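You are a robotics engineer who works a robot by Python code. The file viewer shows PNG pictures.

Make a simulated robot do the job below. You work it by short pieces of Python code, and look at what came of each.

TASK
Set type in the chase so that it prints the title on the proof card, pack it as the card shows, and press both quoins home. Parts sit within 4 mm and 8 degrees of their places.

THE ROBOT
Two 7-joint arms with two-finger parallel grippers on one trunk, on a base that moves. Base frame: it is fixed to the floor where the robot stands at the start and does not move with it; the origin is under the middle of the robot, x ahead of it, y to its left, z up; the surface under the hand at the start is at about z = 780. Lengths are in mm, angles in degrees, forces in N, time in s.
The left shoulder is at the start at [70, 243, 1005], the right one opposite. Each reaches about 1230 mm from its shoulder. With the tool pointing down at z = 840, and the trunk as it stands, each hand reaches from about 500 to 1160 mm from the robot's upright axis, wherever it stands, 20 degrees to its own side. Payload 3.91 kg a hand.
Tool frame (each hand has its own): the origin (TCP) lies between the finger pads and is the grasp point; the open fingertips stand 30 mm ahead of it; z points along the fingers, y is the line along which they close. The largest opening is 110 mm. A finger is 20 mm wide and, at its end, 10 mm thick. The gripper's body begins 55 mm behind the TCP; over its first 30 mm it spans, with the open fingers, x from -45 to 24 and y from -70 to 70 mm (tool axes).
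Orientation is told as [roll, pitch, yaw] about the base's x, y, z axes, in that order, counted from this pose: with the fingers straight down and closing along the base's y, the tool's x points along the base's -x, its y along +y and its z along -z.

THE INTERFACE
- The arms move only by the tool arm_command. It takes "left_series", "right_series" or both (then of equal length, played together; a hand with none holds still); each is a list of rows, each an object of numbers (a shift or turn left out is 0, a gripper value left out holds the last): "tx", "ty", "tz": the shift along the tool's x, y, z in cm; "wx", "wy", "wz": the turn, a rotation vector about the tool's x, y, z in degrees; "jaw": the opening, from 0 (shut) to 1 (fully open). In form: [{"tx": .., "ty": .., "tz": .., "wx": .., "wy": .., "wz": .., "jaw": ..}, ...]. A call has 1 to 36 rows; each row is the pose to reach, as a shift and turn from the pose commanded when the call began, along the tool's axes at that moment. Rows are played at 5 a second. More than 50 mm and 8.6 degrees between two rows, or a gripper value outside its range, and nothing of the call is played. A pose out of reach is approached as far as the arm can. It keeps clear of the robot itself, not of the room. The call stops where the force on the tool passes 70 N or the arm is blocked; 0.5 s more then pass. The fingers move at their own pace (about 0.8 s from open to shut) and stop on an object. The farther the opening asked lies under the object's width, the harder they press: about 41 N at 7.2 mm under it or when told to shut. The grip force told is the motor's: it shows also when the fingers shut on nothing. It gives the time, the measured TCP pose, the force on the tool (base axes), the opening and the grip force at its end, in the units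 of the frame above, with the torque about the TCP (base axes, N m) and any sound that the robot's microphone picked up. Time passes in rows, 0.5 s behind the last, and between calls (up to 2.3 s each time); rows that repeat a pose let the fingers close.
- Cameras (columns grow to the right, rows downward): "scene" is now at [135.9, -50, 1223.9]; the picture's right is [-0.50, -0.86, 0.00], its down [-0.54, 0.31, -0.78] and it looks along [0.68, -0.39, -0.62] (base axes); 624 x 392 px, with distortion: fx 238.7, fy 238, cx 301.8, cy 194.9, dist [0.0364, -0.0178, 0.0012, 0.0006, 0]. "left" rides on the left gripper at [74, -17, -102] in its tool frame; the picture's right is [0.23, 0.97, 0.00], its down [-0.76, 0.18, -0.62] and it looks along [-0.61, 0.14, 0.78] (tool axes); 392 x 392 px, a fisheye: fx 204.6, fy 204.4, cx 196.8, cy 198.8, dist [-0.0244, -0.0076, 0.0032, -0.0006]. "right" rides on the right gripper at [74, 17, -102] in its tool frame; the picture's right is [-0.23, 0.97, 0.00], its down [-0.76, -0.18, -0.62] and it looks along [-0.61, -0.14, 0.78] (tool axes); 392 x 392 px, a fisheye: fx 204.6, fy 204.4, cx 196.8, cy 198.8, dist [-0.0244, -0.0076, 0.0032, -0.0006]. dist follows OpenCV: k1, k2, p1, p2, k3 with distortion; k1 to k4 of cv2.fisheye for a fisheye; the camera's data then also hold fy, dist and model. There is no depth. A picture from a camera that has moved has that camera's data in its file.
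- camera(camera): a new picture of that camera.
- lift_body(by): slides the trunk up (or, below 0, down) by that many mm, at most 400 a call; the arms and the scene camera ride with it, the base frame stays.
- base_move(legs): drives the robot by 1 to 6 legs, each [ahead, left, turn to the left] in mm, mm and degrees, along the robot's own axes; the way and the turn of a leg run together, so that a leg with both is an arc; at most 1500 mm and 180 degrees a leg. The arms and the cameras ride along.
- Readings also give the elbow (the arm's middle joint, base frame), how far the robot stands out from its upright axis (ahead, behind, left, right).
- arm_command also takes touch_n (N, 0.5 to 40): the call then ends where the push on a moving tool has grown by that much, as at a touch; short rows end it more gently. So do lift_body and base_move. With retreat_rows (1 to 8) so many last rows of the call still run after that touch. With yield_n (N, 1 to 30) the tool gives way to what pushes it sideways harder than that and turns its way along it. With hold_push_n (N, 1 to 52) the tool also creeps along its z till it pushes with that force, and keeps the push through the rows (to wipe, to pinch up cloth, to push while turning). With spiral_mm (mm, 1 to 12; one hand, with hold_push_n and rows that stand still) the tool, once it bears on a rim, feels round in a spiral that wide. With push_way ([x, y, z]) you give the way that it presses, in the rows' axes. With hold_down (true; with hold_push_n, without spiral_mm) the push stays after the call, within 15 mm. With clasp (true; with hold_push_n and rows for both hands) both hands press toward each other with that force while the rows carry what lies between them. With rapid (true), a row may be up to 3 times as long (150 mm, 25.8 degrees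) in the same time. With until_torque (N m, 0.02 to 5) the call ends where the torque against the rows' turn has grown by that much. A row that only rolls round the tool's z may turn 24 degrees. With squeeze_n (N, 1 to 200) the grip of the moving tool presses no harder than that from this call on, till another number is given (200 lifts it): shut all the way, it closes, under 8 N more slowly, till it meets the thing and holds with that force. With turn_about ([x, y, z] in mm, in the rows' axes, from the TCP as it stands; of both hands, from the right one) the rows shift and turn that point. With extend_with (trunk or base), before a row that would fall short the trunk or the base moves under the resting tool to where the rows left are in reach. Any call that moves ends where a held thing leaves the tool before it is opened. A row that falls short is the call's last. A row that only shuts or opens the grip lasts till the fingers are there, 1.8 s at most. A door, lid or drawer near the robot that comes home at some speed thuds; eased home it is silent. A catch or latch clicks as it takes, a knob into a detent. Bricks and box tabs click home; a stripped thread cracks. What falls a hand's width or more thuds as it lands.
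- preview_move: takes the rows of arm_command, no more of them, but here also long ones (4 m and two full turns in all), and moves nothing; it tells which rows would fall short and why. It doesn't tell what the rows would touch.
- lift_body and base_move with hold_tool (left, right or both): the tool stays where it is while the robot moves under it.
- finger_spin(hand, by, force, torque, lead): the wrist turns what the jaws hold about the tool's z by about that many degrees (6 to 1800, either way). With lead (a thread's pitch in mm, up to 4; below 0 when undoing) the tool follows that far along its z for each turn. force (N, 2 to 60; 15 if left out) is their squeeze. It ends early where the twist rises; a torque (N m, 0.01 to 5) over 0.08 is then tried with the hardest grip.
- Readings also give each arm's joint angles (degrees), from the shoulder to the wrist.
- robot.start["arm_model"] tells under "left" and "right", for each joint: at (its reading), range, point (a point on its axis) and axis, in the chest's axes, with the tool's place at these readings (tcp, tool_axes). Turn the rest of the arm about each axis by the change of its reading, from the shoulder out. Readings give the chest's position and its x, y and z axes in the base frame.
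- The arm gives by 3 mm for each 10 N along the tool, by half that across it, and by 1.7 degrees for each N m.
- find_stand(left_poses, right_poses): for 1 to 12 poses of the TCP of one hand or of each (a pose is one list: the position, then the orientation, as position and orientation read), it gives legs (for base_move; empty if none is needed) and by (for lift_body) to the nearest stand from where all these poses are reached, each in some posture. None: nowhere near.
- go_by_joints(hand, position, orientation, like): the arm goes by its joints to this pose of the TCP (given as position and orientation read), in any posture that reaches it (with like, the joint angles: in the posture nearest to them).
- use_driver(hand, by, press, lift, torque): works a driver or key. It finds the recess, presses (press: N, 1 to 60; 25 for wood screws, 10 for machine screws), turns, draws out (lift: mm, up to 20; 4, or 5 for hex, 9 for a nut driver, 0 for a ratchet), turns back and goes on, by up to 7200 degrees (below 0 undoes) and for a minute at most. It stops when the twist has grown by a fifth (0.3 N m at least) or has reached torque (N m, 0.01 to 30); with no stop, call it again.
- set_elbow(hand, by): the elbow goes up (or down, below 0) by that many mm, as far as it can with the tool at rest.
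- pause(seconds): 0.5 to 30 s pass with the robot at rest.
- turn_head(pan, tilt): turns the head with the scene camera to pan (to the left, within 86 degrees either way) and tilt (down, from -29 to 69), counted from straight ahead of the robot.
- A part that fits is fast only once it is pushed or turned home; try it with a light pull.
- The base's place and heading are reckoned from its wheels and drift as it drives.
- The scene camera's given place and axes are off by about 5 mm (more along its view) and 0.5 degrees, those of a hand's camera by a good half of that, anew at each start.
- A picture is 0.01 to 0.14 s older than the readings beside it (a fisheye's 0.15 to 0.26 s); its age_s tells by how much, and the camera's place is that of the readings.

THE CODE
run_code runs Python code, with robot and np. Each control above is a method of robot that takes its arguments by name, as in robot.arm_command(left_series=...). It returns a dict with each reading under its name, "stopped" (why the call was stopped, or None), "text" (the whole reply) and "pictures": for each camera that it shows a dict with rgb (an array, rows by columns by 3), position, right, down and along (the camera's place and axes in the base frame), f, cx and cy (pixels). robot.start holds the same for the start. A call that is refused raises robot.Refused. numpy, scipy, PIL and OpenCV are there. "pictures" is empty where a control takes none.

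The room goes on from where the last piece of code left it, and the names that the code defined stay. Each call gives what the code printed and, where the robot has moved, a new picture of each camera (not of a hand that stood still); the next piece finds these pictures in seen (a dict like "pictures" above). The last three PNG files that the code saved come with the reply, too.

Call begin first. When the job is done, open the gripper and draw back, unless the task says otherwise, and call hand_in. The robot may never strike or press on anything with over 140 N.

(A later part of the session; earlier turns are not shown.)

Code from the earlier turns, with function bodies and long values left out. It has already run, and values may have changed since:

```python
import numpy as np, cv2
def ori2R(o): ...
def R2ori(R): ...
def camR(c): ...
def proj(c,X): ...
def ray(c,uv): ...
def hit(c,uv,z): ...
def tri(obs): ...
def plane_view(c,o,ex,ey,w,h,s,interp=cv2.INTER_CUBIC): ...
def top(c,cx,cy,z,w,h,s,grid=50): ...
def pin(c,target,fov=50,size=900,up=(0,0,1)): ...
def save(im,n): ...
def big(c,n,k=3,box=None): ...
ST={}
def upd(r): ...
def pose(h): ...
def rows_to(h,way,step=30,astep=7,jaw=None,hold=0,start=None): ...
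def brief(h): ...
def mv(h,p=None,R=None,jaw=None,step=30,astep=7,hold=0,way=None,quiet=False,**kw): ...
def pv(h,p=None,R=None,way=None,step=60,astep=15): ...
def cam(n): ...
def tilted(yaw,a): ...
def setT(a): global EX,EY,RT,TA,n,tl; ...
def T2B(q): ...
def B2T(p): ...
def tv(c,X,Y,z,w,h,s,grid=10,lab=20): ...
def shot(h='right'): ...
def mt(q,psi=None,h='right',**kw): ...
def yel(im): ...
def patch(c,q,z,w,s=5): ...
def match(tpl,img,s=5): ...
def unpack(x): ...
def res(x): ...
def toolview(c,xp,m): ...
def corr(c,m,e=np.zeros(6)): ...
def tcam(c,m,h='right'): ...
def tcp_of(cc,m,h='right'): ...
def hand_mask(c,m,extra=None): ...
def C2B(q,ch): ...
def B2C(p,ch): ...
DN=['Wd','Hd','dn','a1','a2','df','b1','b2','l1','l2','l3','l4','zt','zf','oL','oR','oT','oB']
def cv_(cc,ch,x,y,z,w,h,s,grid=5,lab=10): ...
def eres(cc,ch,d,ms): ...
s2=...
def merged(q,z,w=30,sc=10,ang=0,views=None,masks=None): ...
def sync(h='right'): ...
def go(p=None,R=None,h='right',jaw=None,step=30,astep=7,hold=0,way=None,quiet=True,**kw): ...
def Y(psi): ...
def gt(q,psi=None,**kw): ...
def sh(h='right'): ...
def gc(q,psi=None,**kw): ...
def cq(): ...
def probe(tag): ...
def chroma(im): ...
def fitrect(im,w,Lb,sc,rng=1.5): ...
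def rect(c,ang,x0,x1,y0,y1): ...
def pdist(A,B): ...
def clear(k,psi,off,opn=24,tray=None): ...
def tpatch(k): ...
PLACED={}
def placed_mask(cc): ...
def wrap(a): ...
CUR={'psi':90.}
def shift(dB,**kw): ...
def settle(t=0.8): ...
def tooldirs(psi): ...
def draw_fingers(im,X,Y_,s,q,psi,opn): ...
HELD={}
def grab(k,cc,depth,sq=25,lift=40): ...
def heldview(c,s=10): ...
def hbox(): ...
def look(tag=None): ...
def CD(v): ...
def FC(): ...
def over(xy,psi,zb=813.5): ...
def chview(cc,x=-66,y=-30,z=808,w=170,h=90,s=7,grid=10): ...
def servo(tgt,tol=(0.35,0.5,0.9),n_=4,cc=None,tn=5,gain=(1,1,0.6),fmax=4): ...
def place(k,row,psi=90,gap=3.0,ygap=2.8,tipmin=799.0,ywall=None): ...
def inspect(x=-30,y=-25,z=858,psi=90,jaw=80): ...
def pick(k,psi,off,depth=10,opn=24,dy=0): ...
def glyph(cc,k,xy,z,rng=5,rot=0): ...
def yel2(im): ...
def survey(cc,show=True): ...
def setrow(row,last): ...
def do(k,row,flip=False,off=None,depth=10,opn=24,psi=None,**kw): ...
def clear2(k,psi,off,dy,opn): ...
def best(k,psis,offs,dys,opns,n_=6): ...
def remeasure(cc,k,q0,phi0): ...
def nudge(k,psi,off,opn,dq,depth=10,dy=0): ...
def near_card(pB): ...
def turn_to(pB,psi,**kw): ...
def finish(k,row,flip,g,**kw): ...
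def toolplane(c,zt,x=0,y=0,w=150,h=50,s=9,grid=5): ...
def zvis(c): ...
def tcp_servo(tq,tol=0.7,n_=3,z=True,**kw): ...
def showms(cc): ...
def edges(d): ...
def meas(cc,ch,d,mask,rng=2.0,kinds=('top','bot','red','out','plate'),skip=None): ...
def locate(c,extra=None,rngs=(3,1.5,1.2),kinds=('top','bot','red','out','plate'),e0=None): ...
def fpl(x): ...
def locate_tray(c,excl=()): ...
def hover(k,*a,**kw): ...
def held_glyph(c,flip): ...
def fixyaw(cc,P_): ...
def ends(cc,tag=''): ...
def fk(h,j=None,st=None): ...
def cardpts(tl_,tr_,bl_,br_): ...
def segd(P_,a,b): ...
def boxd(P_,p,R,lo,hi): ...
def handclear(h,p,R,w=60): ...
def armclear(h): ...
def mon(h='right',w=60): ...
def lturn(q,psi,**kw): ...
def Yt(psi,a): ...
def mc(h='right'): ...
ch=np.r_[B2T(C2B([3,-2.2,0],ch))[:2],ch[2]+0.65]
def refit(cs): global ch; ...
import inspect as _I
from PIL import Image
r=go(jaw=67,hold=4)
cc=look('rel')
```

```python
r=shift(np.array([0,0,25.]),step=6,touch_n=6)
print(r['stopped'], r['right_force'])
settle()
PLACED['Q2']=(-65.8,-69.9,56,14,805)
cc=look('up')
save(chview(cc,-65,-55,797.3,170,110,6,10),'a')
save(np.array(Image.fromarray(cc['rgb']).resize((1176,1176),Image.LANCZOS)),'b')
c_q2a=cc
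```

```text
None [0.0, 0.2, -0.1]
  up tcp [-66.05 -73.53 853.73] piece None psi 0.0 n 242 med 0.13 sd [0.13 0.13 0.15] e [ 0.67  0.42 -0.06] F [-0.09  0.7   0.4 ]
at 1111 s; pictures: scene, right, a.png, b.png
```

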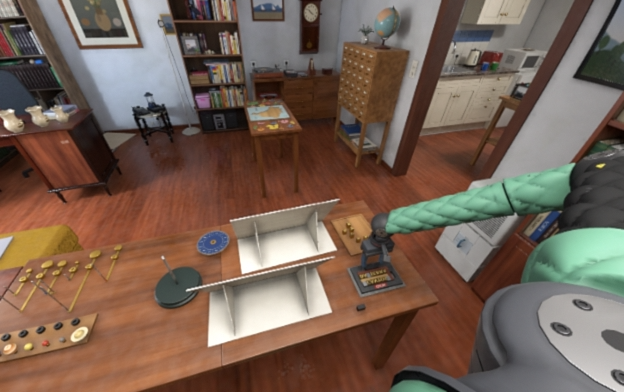

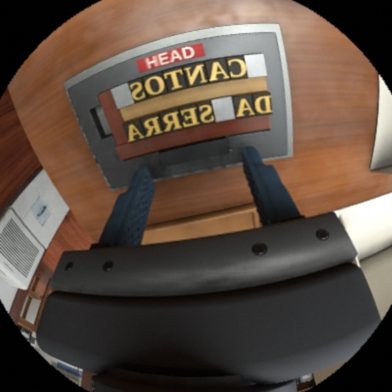

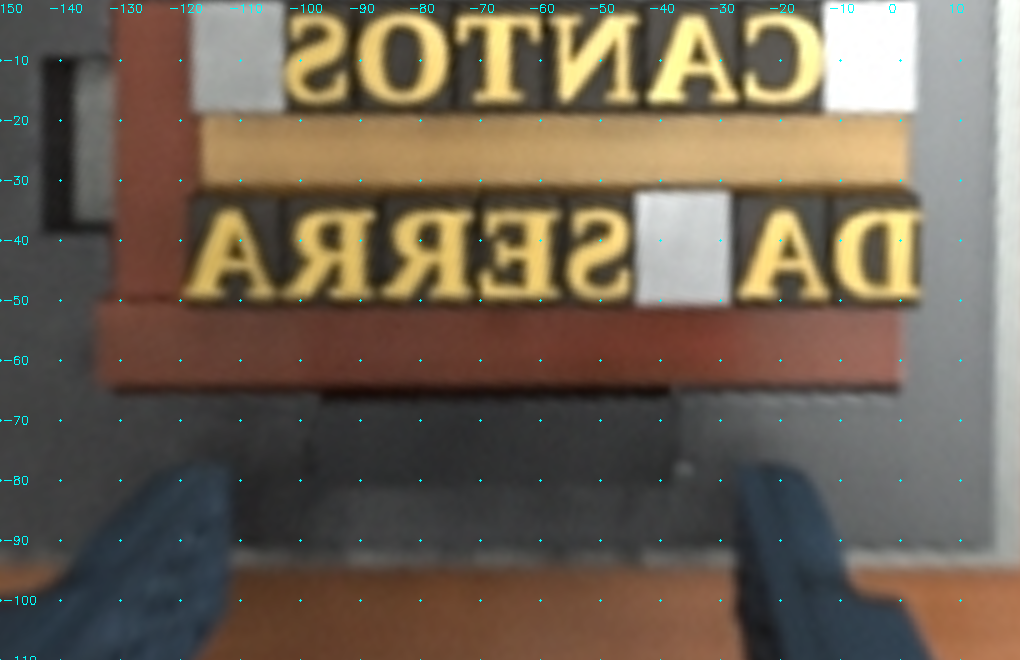

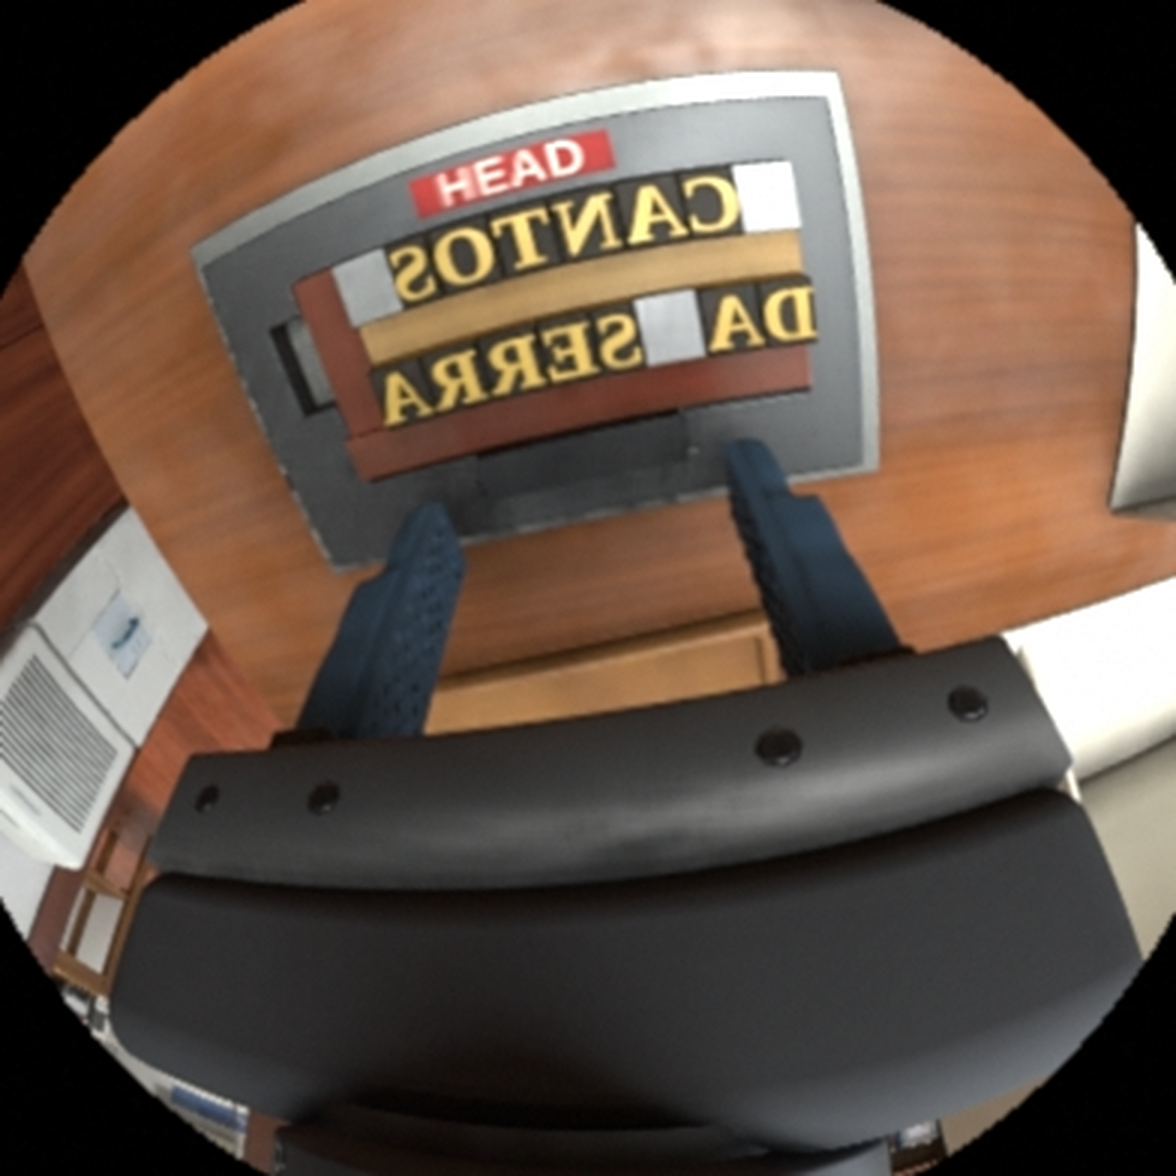

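```python
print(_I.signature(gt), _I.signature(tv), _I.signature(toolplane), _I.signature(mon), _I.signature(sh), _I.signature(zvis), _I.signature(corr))
r=shift(np.array([0,0,30.]),step=15)
print(B2T(np.array(r['right_position'])))
r=gt(np.array([-334,-502,880.]),0,jaw=44)
settle()
print(r['stopped'], B2T(np.array(r['right_position'])), mon('right',44))
c=sh()
save(tv(c,-334,-499,800,100,80,8,10),'a')
save(np.array(Image.fromarray(c['rgb']).resize((1176,1176),Image.LANCZOS)),'b')
```

```text
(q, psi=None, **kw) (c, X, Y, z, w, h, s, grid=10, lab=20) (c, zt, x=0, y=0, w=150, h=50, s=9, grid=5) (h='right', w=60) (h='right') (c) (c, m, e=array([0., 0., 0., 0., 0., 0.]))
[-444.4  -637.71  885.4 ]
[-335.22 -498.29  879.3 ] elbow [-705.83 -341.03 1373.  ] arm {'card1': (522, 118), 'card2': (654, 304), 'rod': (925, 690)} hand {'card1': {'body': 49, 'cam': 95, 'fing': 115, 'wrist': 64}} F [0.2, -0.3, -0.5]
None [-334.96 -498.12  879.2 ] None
at 1115 s; pictures: scene, right, a.png, b.png
```

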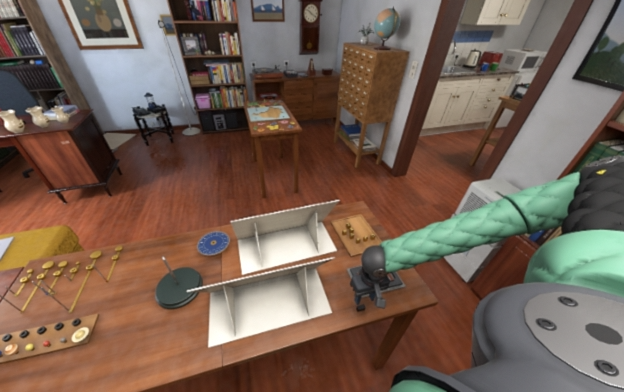

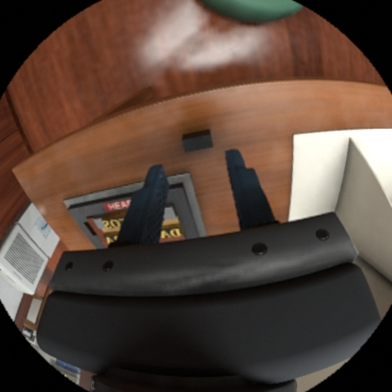

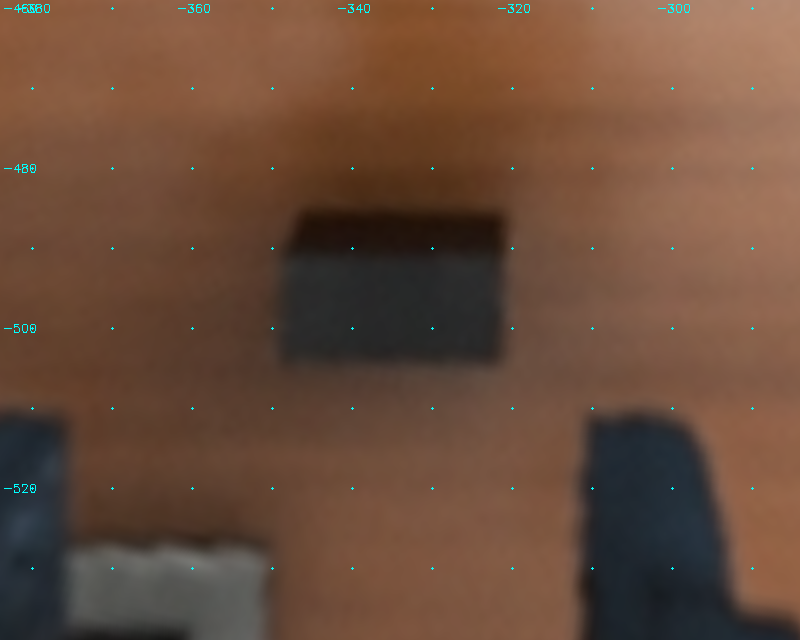

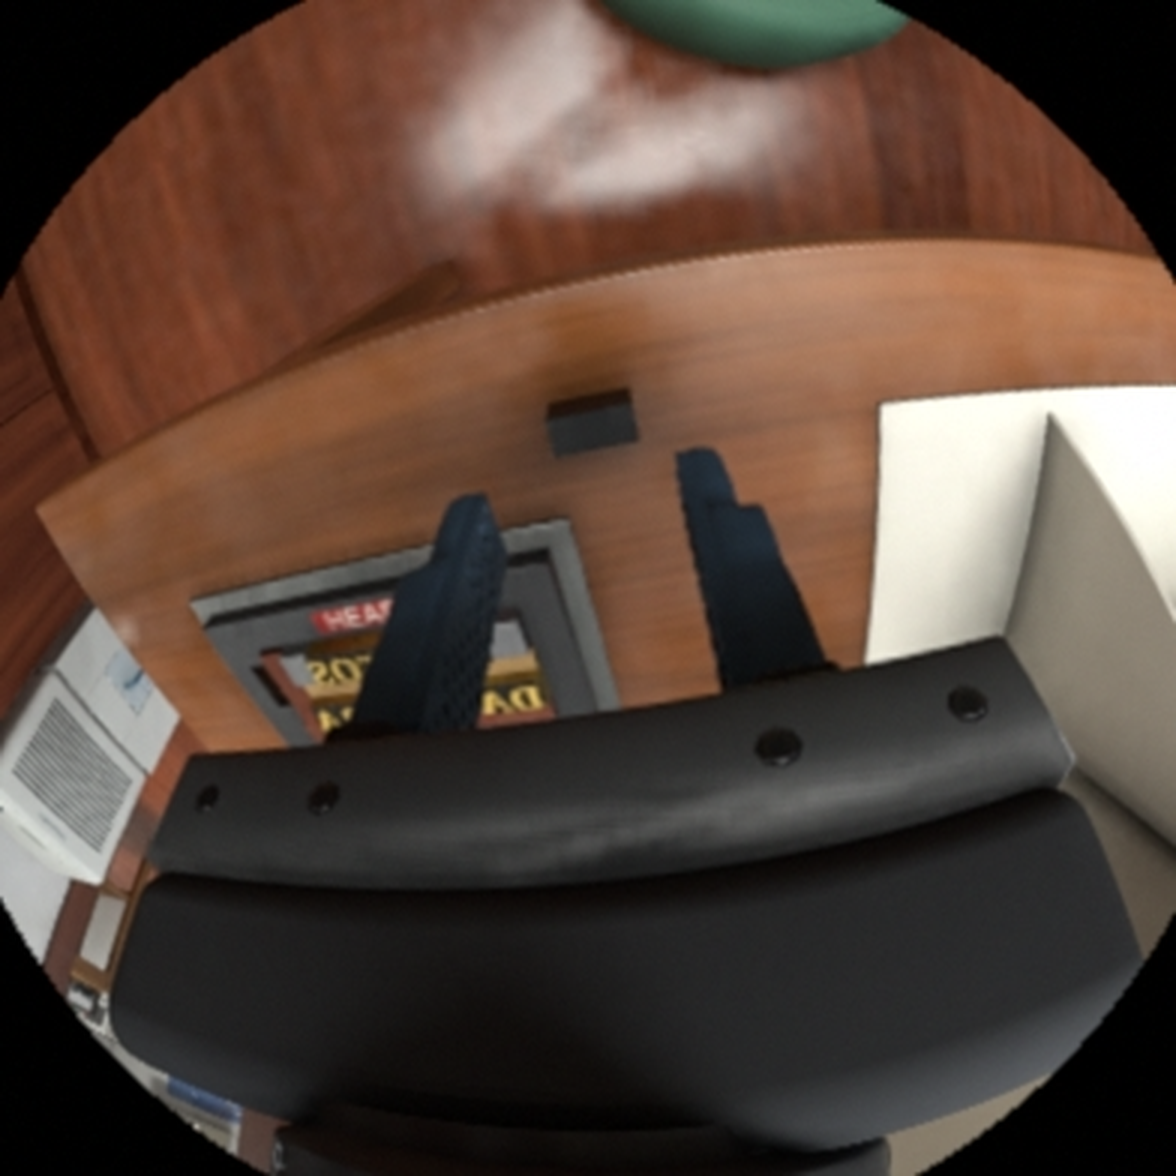

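```python
cur=B2T(np.array(ST['right_position'])) if 'right_position' in ST else None
print(cur)
d=T2B(np.array([-335,-501.,838]))-T2B(cur)
r=shift(d,step=15,touch_n=6)
settle()
c=sh()
print(r['stopped'],B2T(c['tp']), zvis(c)); mon('right',44)
zt=c['tp'][2]-800.3
save(toolplane(c,zt,0,0,60,70,12,5),'a')
save(tv(c,-334,-499,800.3,100,80,8,10),'b')
```

```text
[-335.22 -498.29  879.3 ]
None [-335.66 -503.36  838.4 ] 839.542940178146
[-335.66 -503.36  838.4 ] elbow [-695.15 -366.56 1356.  ] arm {'card1': (508, 116), 'card2': (627, 300), 'rod': (925, 685)} hand {} F [0.1, 0.1, 0.5]
at 1117 s; pictures: scene, right, a.png, b.png
```

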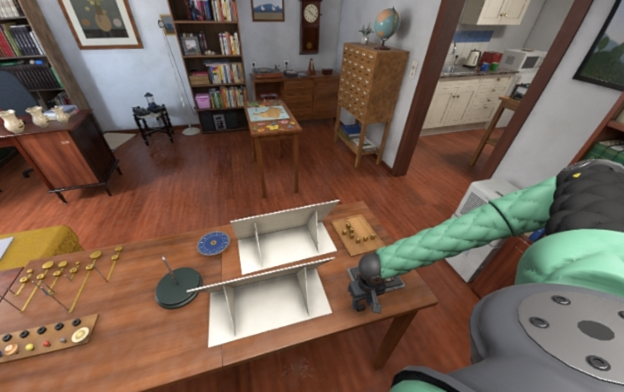

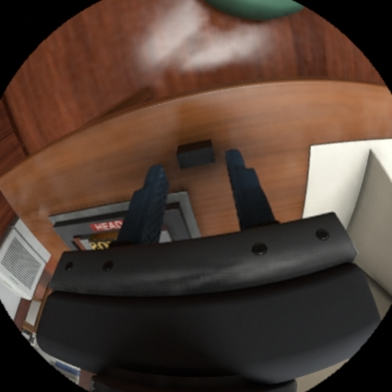

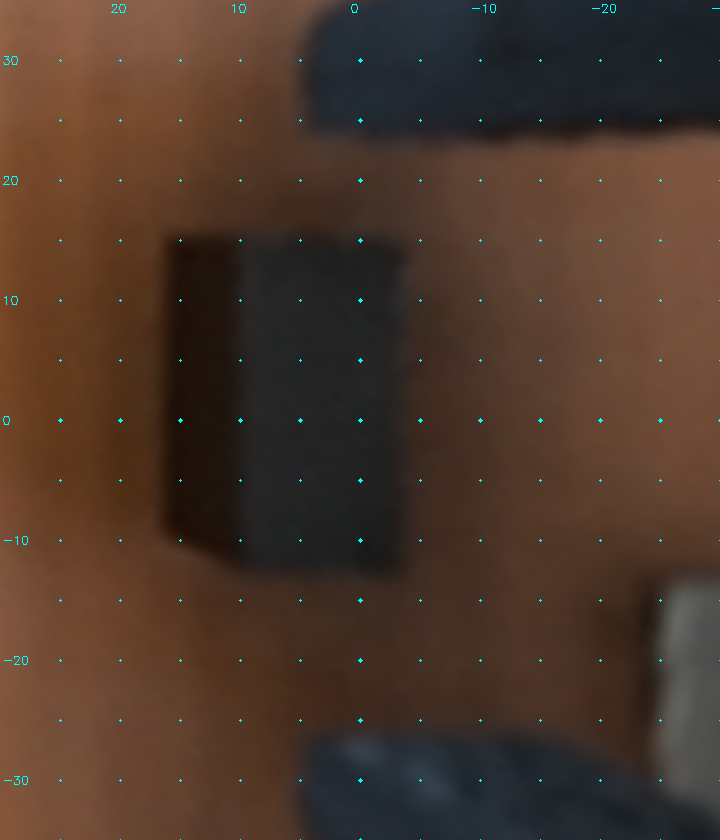

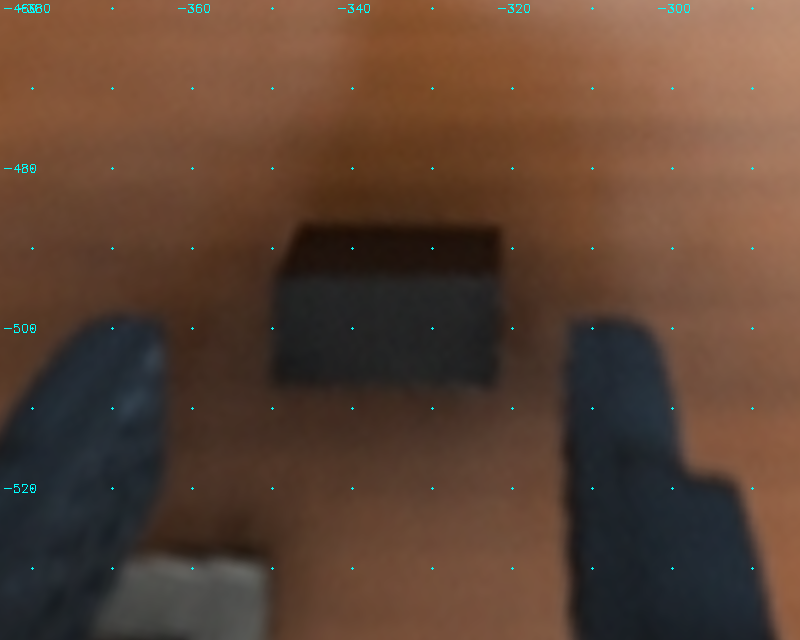

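```python
d=T2B(np.array([-335,-501.,838])+np.array([0.5,-0.8,-18.]))-T2B(np.array([-335,-501.,838]))
r=shift(d,step=5,touch_n=5)
settle()
c=sh()
print(r['stopped'],B2T(c['tp']), zvis(c), ST['right_force'])
zt=zvis(c)-800.3
save(toolplane(c,zt,0,0,60,70,12,5),'a')
```

```text
None [-331.77 -503.59  818.5 ] 819.0841493350067 [-0.9, -0.5, -0.5]
at 1119 s; pictures: scene, right, a.png
```

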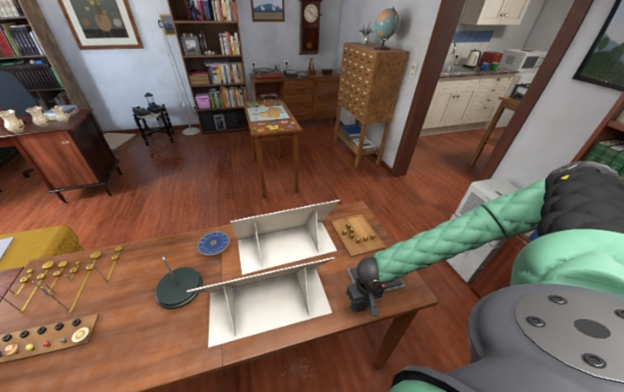

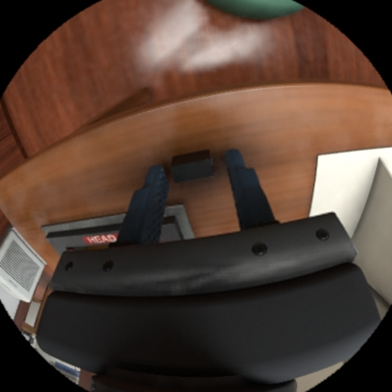

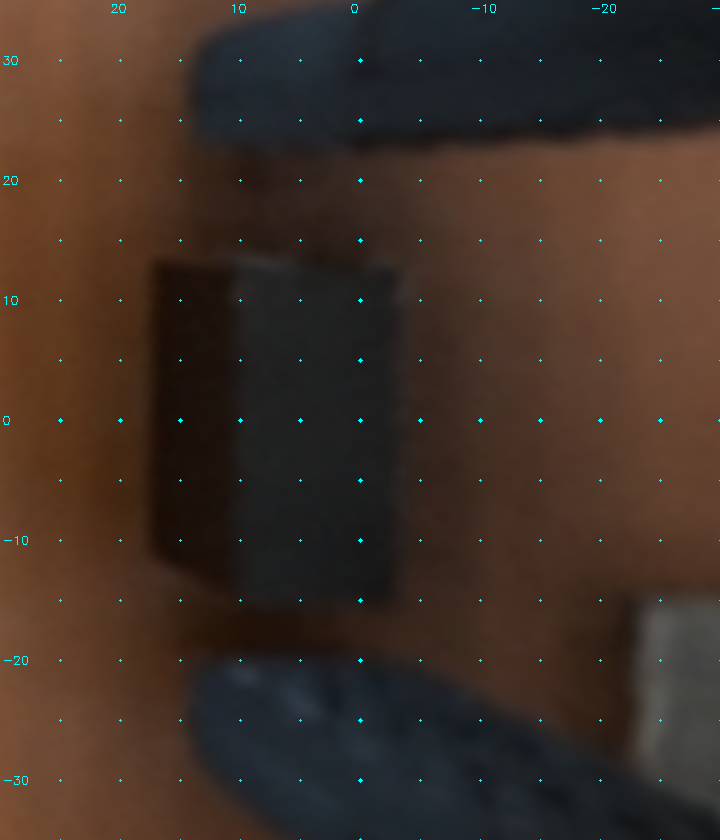

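```python
d=T2B(np.array([-335,-501.,838])+np.array([-2.0,0,1.8]))-T2B(np.array([-335,-501.,838]))
r=shift(d,step=2)
settle()
c=sh(); z0=zvis(c); print(B2T(c['tp']),z0)
r=go(jaw=0,hold=5,squeeze_n=35)
print(r['stopped'],r['right_grip_width'],r['right_finger_force'],r['right_force'])
c=sh(); z1=zvis(c); print(B2T(c['tp']),z1)
r=shift(np.array([0,0,30.]),step=8)
settle()
c=sh(); print(ST['right_grip_width'])
save(toolplane(c,z1-800.3,0,0,60,70,12,5),'a')
save(np.array(Image.fromarray(c['rgb'][100:260,120:280]).resize((960,960),Image.LANCZOS)),'b')
```

```text
[-335.09 -504.35  821.5 ] 820.4610847458556
None 27.1 32.3 [0.4, 0.0, 0.7]
[-335.5  -504.77  822.  ] 821.1327376916026
27.1
at 1125 s; pictures: scene, right, a.png, b.png
```

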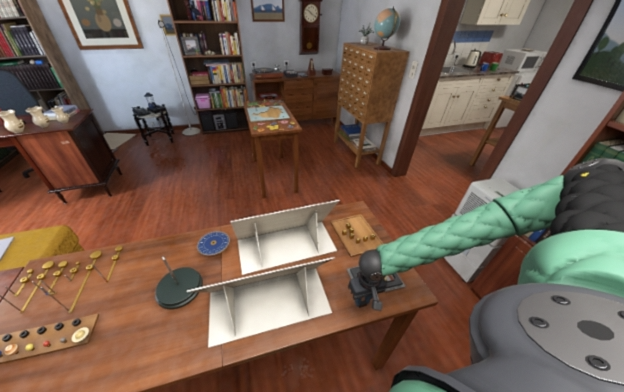

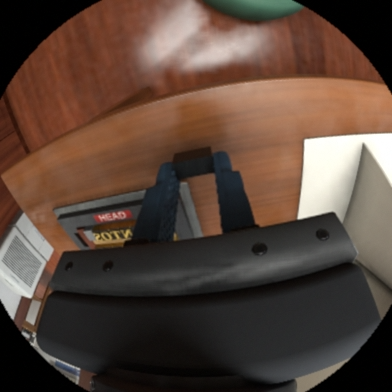

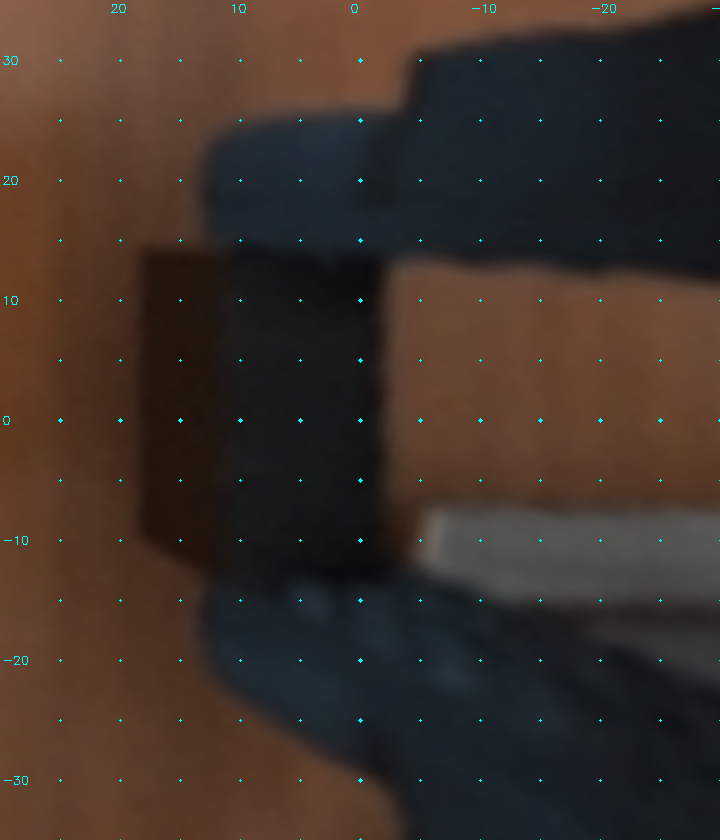

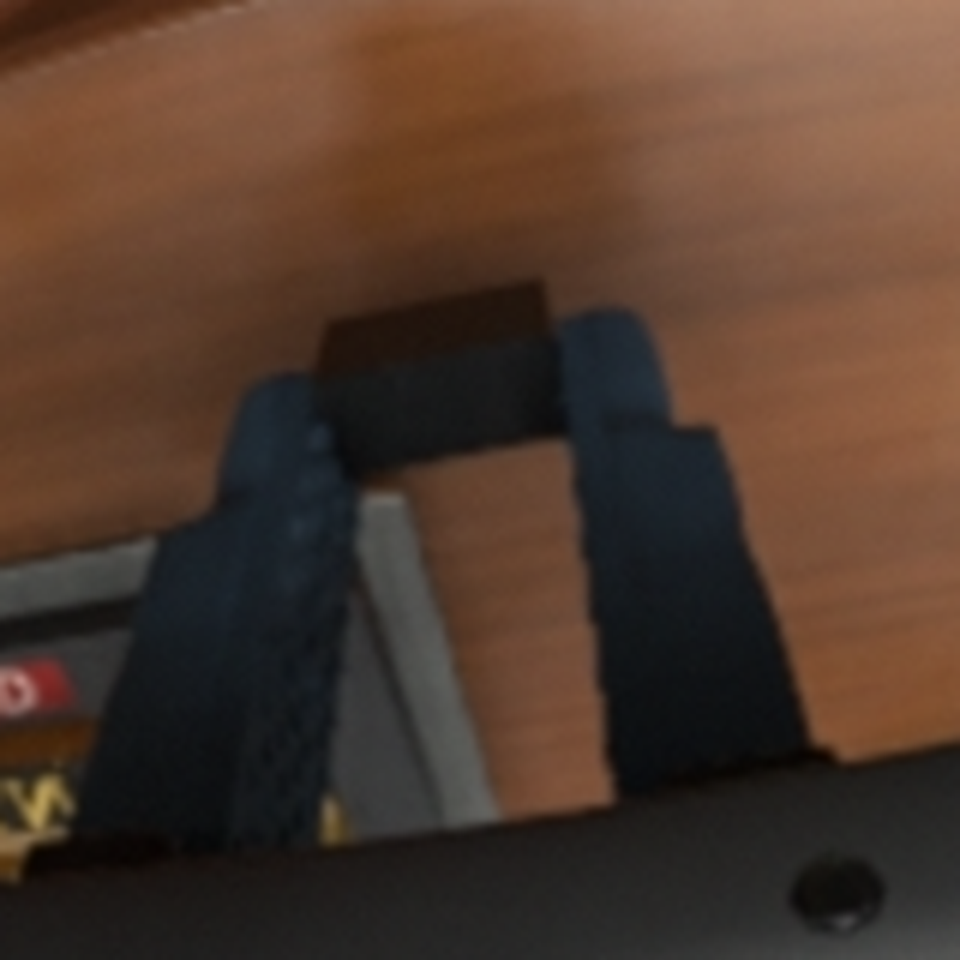

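```python
HELD.update(dict(k='Q1',x=4.65,top=20.8,H=20.3,w=14,L=28))
r=shift(np.array([0,0,35.]),step=15)
CUR['psi']=0.0
pB=C2B(np.array([-135.6-4.65,-24.2,885.]),ch)
r=go(pB,step=30)
print(r['stopped']); mon('right',28)
r=turn_to(pB,-90+ch[2])
settle()
mon('right',28)
cc=look('o')
save(chview(cc,-125,-25,797.3,90,80,9,10),'a')
```

```text
None
[-518.63 -587.19  882.9 ] elbow [-735.52 -274.26 1411.1 ] arm {'card1': (549, 291), 'card2': (712, 273), 'rod': (926, 840)} hand {} F [0.0, 0.4, -0.2]
[-518.87 -587.46  884.  ] elbow [-733.71 -276.06 1408.8 ] arm {'card1': (550, 292), 'card2': (712, 272), 'rod': (926, 840)} hand {} F [0.7, -0.3, -0.9]
Traceback (most recent call last):
  File "code113", line 10, in <module>
    cc=look('o')
IndexError: index 13 is out of bounds for axis 0 with size 3
at 1131 s; pictures: scene, right
```

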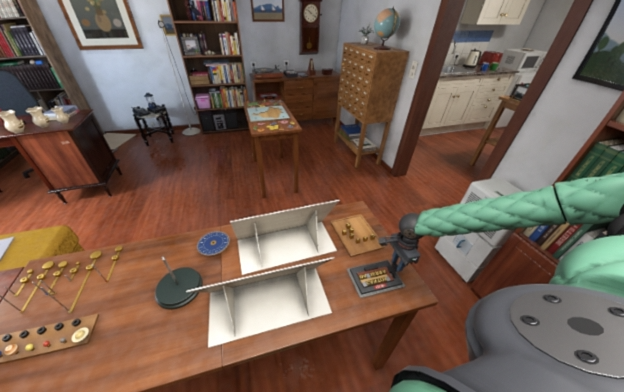

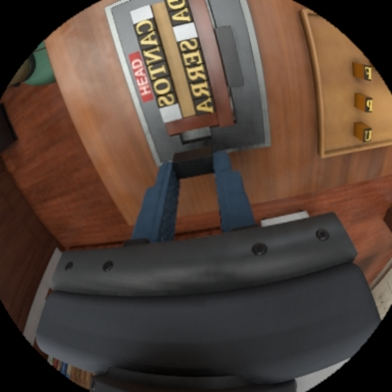

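```python
import traceback
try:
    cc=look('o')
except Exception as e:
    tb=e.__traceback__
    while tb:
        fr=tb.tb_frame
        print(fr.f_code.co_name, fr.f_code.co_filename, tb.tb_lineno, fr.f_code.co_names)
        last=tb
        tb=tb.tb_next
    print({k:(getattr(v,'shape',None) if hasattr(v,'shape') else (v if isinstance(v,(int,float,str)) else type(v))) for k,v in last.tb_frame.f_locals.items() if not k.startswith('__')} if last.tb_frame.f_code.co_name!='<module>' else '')
```

```text
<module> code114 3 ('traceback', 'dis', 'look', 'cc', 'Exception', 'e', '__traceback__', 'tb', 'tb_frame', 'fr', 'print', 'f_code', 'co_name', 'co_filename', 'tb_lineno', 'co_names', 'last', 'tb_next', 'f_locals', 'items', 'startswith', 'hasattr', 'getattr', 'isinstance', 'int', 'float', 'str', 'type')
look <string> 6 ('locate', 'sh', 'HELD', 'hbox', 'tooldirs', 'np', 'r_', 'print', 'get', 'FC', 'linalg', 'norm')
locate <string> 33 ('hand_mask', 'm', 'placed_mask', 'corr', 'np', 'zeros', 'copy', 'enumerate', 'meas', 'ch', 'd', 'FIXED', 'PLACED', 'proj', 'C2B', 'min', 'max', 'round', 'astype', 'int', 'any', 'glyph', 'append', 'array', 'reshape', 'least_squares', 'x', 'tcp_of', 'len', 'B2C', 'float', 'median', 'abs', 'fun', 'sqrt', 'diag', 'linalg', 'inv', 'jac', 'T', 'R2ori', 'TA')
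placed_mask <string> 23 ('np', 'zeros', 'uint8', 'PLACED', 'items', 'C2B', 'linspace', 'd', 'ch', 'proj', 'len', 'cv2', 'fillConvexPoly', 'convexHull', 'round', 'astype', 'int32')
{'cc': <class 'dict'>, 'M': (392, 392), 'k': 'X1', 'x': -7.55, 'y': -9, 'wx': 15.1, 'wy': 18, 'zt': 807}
at 1131 s; pictures: none, as the robot has not moved
```

```python
G=globals()
for k,v in list(G.items()):
    if k.startswith('_'): continue
    try:
        if isinstance(v,np.ndarray) and v.ndim==1 and 12<=v.size<=80: print(k,v.shape,np.round(v[:40],2))
        elif isinstance(v,(list,tuple)) and 12<=len(v)<=60 and all(isinstance(t,(int,float,str)) for t in v): print(k,'list',v)
        elif hasattr(v,'x') and isinstance(getattr(v,'x'),np.ndarray): print(k,'res',v.x.shape,np.round(v.x[:50],2))
    except Exception as e: pass
import types
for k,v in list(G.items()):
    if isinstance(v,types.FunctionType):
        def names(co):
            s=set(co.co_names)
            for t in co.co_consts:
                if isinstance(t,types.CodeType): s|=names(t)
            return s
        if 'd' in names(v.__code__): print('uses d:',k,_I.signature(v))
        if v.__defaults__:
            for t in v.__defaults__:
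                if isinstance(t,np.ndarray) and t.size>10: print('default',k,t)
```

```text
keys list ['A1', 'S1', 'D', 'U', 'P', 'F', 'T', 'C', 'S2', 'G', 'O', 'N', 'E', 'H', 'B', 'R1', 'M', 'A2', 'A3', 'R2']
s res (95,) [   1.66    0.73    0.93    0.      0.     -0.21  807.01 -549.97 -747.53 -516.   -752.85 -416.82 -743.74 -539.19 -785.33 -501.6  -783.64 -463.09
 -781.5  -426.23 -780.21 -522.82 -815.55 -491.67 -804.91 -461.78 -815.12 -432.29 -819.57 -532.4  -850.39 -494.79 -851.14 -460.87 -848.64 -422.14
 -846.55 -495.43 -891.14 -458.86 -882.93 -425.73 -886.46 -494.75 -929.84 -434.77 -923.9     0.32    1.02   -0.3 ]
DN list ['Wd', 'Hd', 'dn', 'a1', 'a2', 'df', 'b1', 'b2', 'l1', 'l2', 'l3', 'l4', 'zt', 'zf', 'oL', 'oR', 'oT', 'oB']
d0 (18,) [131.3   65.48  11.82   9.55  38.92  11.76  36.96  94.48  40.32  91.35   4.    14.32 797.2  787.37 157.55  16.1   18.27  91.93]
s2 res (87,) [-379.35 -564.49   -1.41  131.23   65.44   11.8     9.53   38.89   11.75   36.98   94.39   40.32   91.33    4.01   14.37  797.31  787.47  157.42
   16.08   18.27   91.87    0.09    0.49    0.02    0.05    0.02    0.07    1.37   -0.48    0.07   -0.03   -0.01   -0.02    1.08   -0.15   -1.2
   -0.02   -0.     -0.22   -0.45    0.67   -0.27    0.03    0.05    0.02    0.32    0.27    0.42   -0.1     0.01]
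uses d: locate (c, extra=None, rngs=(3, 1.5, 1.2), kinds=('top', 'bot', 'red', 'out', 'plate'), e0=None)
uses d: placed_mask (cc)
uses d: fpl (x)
at 1131 s; pictures: none, as the robot has not moved
```

```python
d=s2.x[3:21].copy(); D_KEEP=d.copy()
print(dict(zip(DN,np.round(d,2))))
cc=look('o')
save(chview(cc,-125,-25,797.3,90,80,9,10),'a')
```

```text
{'Wd': np.float64(131.23), 'Hd': np.float64(65.44), 'dn': np.float64(11.8), 'a1': np.float64(9.53), 'a2': np.float64(38.89), 'df': np.float64(11.75), 'b1': np.float64(36.98), 'b2': np.float64(94.39), 'l1': np.float64(40.32), 'l2': np.float64(91.33), 'l3': np.float64(4.01), 'l4': np.float64(14.37), 'zt': np.float64(797.31), 'zf': np.float64(787.47), 'oL': np.float64(157.42), 'oR': np.float64(16.08), 'oT': np.float64(18.27), 'oB': np.float64(91.87)}
  o tcp [-140.27  -24.    882.7 ] piece [-135.62  -24.01  841.6 ] psi -90.1 n 215 med 0.10 sd [0.21 0.17 0.17] e [ 0.76  0.44 -0.94] F [-0.1  -0.75 -0.9 ]
at 1131 s; pictures: a.png
```

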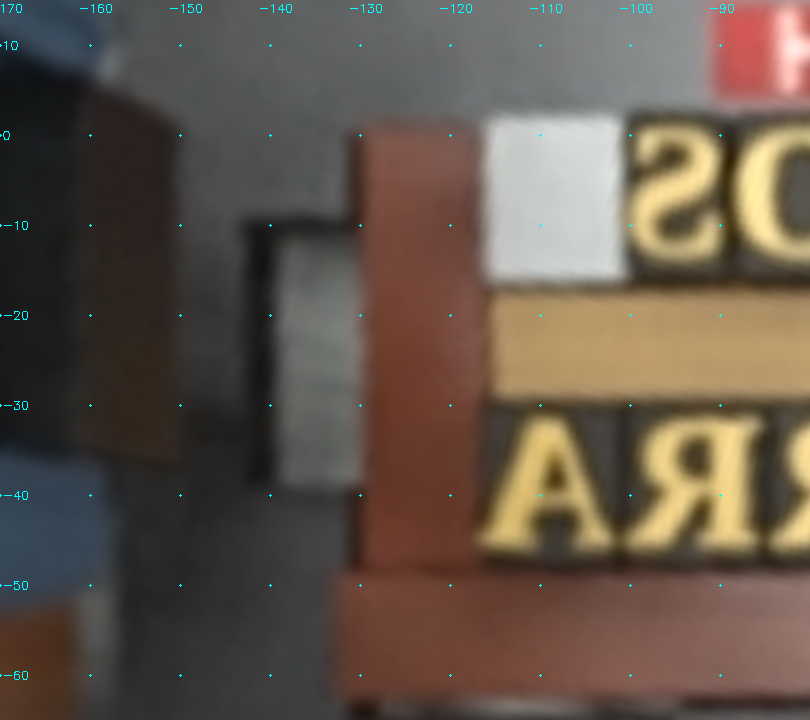

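```python
r=shift(np.array([0,0,-34.]),step=10,touch_n=5)
settle()
cc=look('o2')
cc=servo(np.array([-135.8,-23.9,805.]),tol=(0.4,0.35,1.5),cc=cc,tn=5,n_=4)
print(cc['pc'])
save(chview(cc,-125,-25,797.3,90,80,9,10),'a')
```

```text
o2 tcp [-140.21  -23.67  848.55] piece [-135.56  -23.67  807.45] psi -90.0 n 184 med 0.12 sd [0.17 0.11 0.15] e [ 0.92  0.37 -0.57] F [-0.49  0.28 -1.4 ]
[-135.79  -23.81  805.76]
at 1136 s; pictures: scene, right, a.png
```

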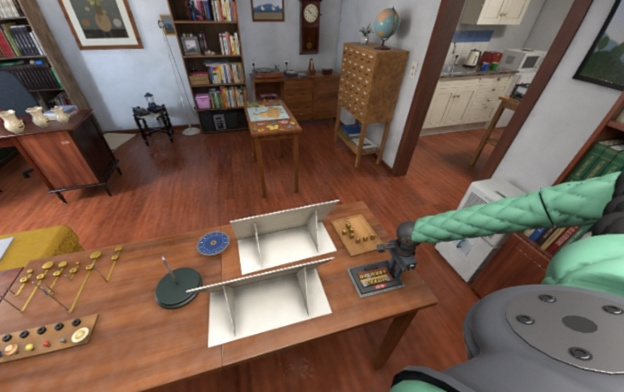

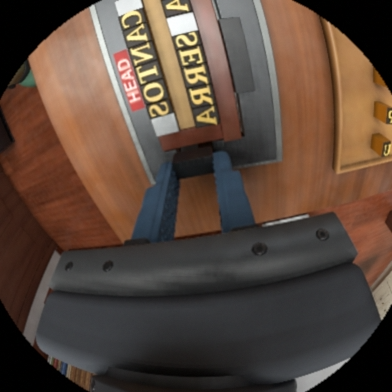

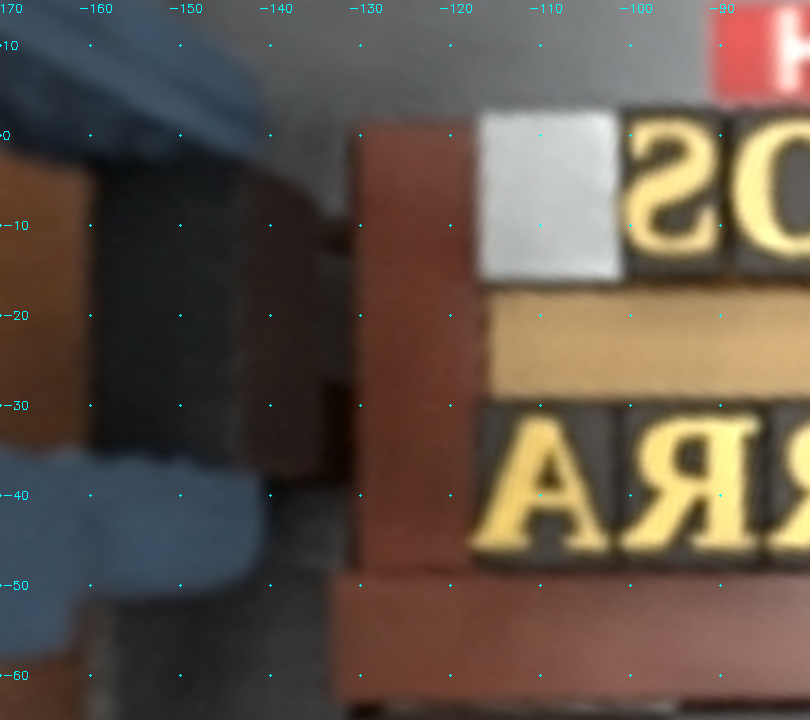

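```python
r=shift(np.array([0,0,-7.]),step=1.5,touch_n=4)
print(r['stopped'])
settle()
cc=look('o3')
cc=servo(np.array([-135.7,-23.95,798.6]),tol=(0.45,0.35,1.5),cc=cc,tn=4,n_=4)
print(cc['pc'],FC())
save(chview(cc,-125,-25,797.3,90,80,9,10),'a')
```

```text
None
  o3 tcp [-140.32  -24.45  838.78] piece [-135.67  -24.45  797.68] psi -90.0 n 172 med 0.10 sd [0.15 0.1  0.16] e [ 0.6   0.1  -1.41] F [ 0.3  -0.33 -0.1 ]
[-134.89  -23.94  798.11] [ 0.64  0.7  -0.7 ]
at 1139 s; pictures: scene, right, a.png
```

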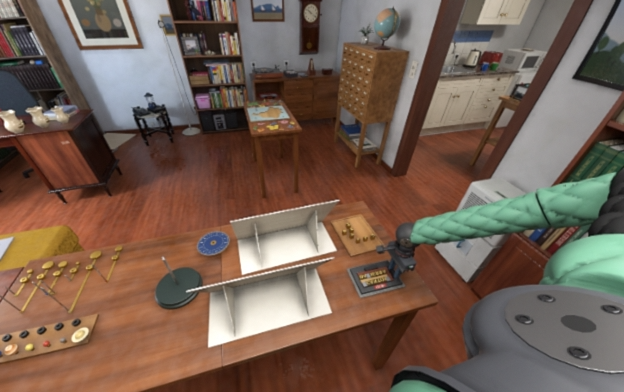

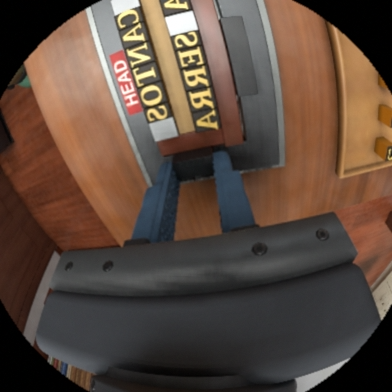

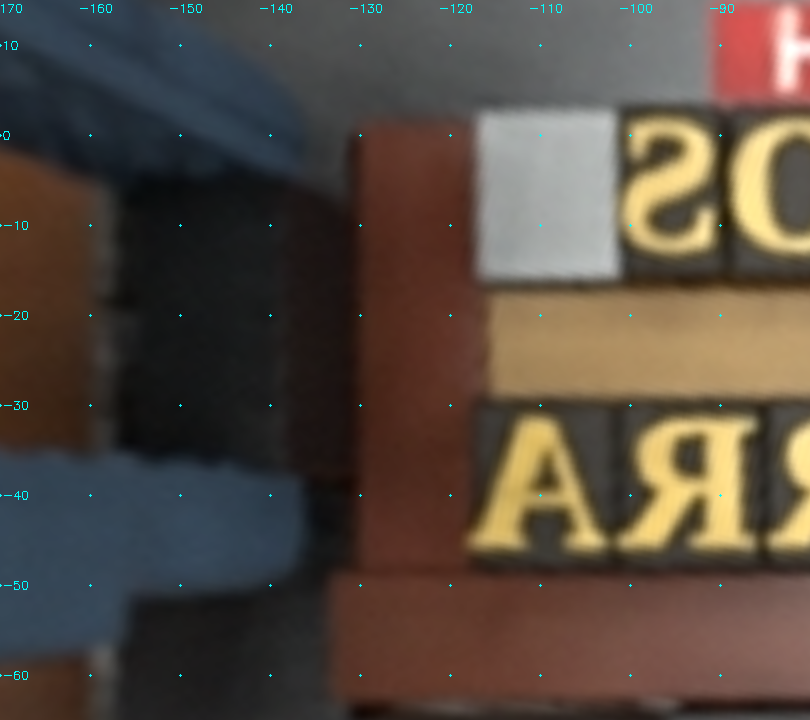

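```python
r=shift(CD(np.array([-0.5,0,-6.])),step=1.0,touch_n=5)
print(r['stopped'])
settle()
cc=look('o4')
save(chview(cc,-125,-25,797.3,90,80,9,10),'a')
```

```text
None
  o4 tcp [-140.25  -23.98  834.33] piece [-135.6   -23.98  793.23] psi -90.0 n 164 med 0.12 sd [0.15 0.1  0.17] e [ 0.26  1.   -0.32] F [-1.73 -0.48 -1.2 ]
at 1142 s; pictures: scene, right, a.png
```

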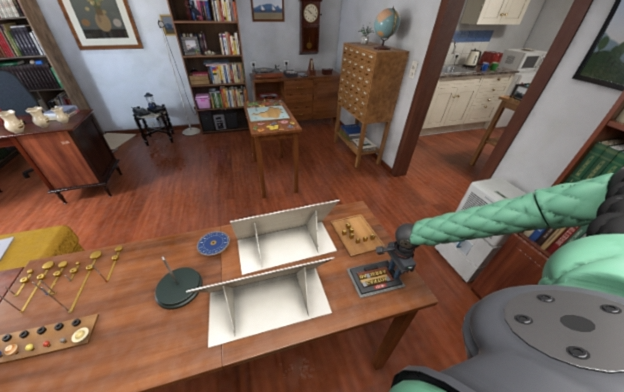

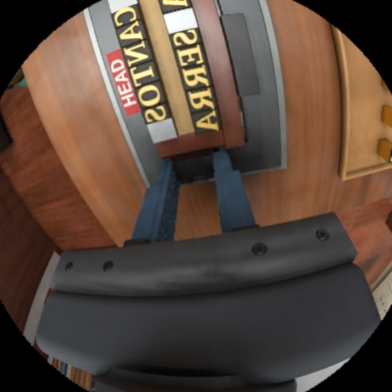

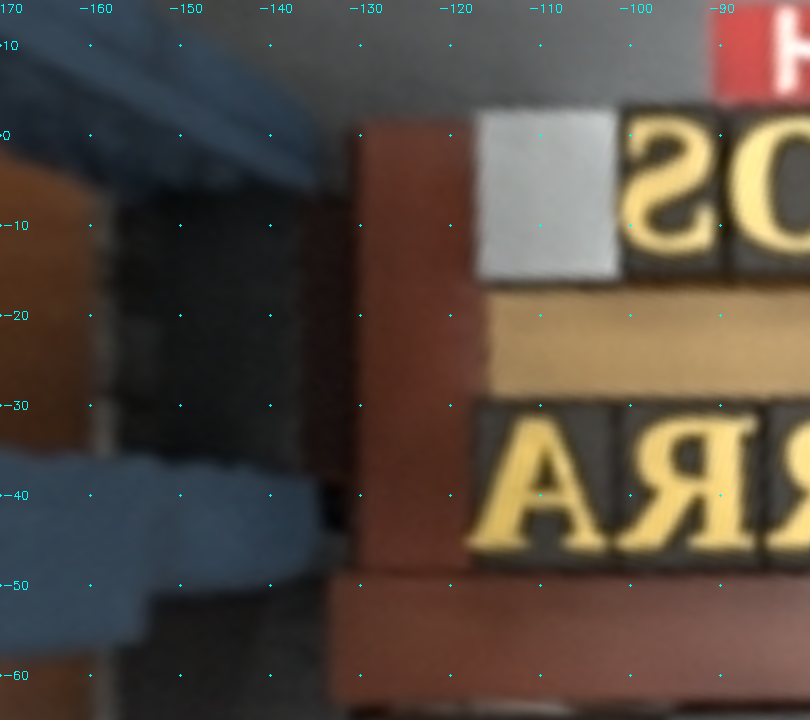

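```python
r=shift(CD(np.array([-0.2,0,-1.0])),step=1.0,touch_n=5)
settle()
cc=look('o5')
if cc['q'][2]>=832.3:
    r=go(jaw=37,hold=4)
    print(r['stopped'], r['right_force'], r['right_grip_width'], r['text'][-400:])
    HELD.clear()
    cc=look('rel')
    save(chview(cc,-125,-25,797.3,90,80,9,10),'a')
```

```text
o5 tcp [-140.41  -23.4   833.53] piece [-135.76  -23.4   792.43] psi -90.0 n 166 med 0.13 sd [0.15 0.09 0.15] e [ 1.26  0.1  -1.4 ] F [-0.65 -1.01  0.  ]
None [0.6, 0.6, 0.4] 36.9  [110.7, -777.6, 1388.4]
right joints allow a turn about the tool's z of: [30.0, -300.0]
trunk travel left (down, up): [-875.0, 65.0]
robot x, y, heading: [-1.8, 8.1, 0.1]
stands out: [704.0, 270.0, 845.0, 859.0]
chest position: [5.5, 2.6, 1430.0]
chest axes: [[1.0, -0.0004, -0.0057], [0.0004, 1.0, 0.0007], [0.0057, -0.0007, 1.0]]
head pan, tilt: [-30.0, 38.0]
stops so far: 1, the hardest at 119 N
  rel tcp [-140.46  -23.29  833.26] piece None psi -90.0 n 165 med 0.12 sd [0.15 0.09 0.16] e [ 1.33  0.09 -1.55] F [ 0.74 -0.42  0.4 ]
at 1145 s; pictures: scene, right, a.png
```

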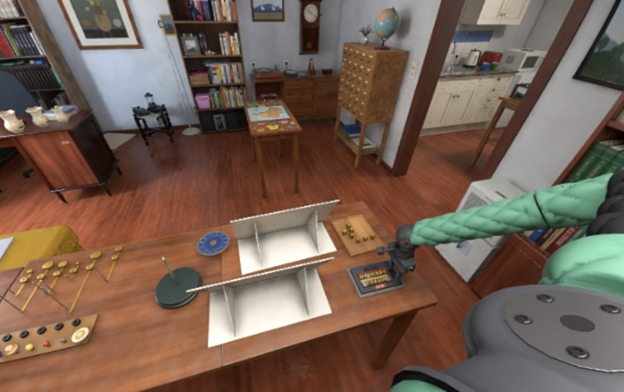

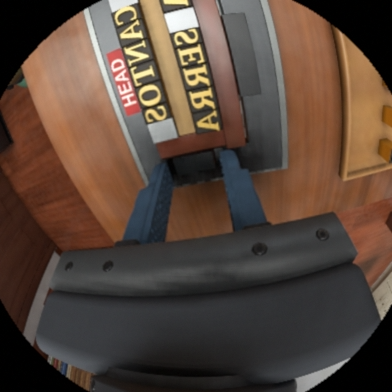

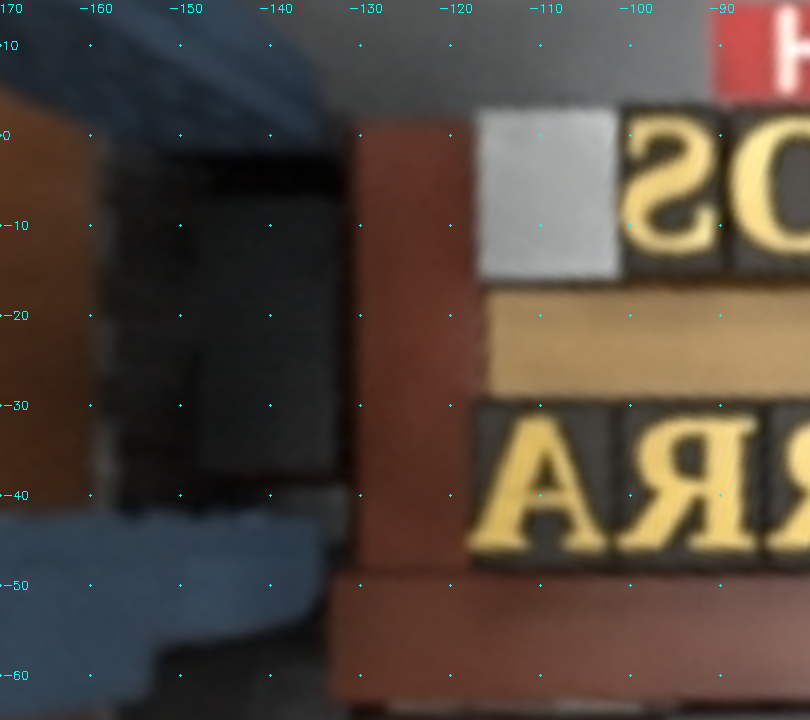

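```python
r=shift(np.array([0,0,22.]),step=6,touch_n=6)
print(r['stopped'])
settle()
PLACED['Q1']=(-135.6,-24.2,14,28,806)
cc=look('up')
c_q1a=cc
def boost(im,g=0.55): return (255*(np.asarray(im)/255.)**g).astype(np.uint8)
save(boost(chview(cc,-95,-45,806,140,100,7,10)),'a')
save(boost(np.array(Image.fromarray(cc['rgb'][0:220,100:320]).resize((1100,1100),Image.LANCZOS))),'b')
```

```text
None
  up tcp [-140.21  -23.27  854.62] piece None psi -90.0 n 186 med 0.11 sd [0.19 0.13 0.15] e [1.54 0.58 0.36] F [-0.55  0.47  0.3 ]
at 1147 s; pictures: scene, right, a.png, b.png
```

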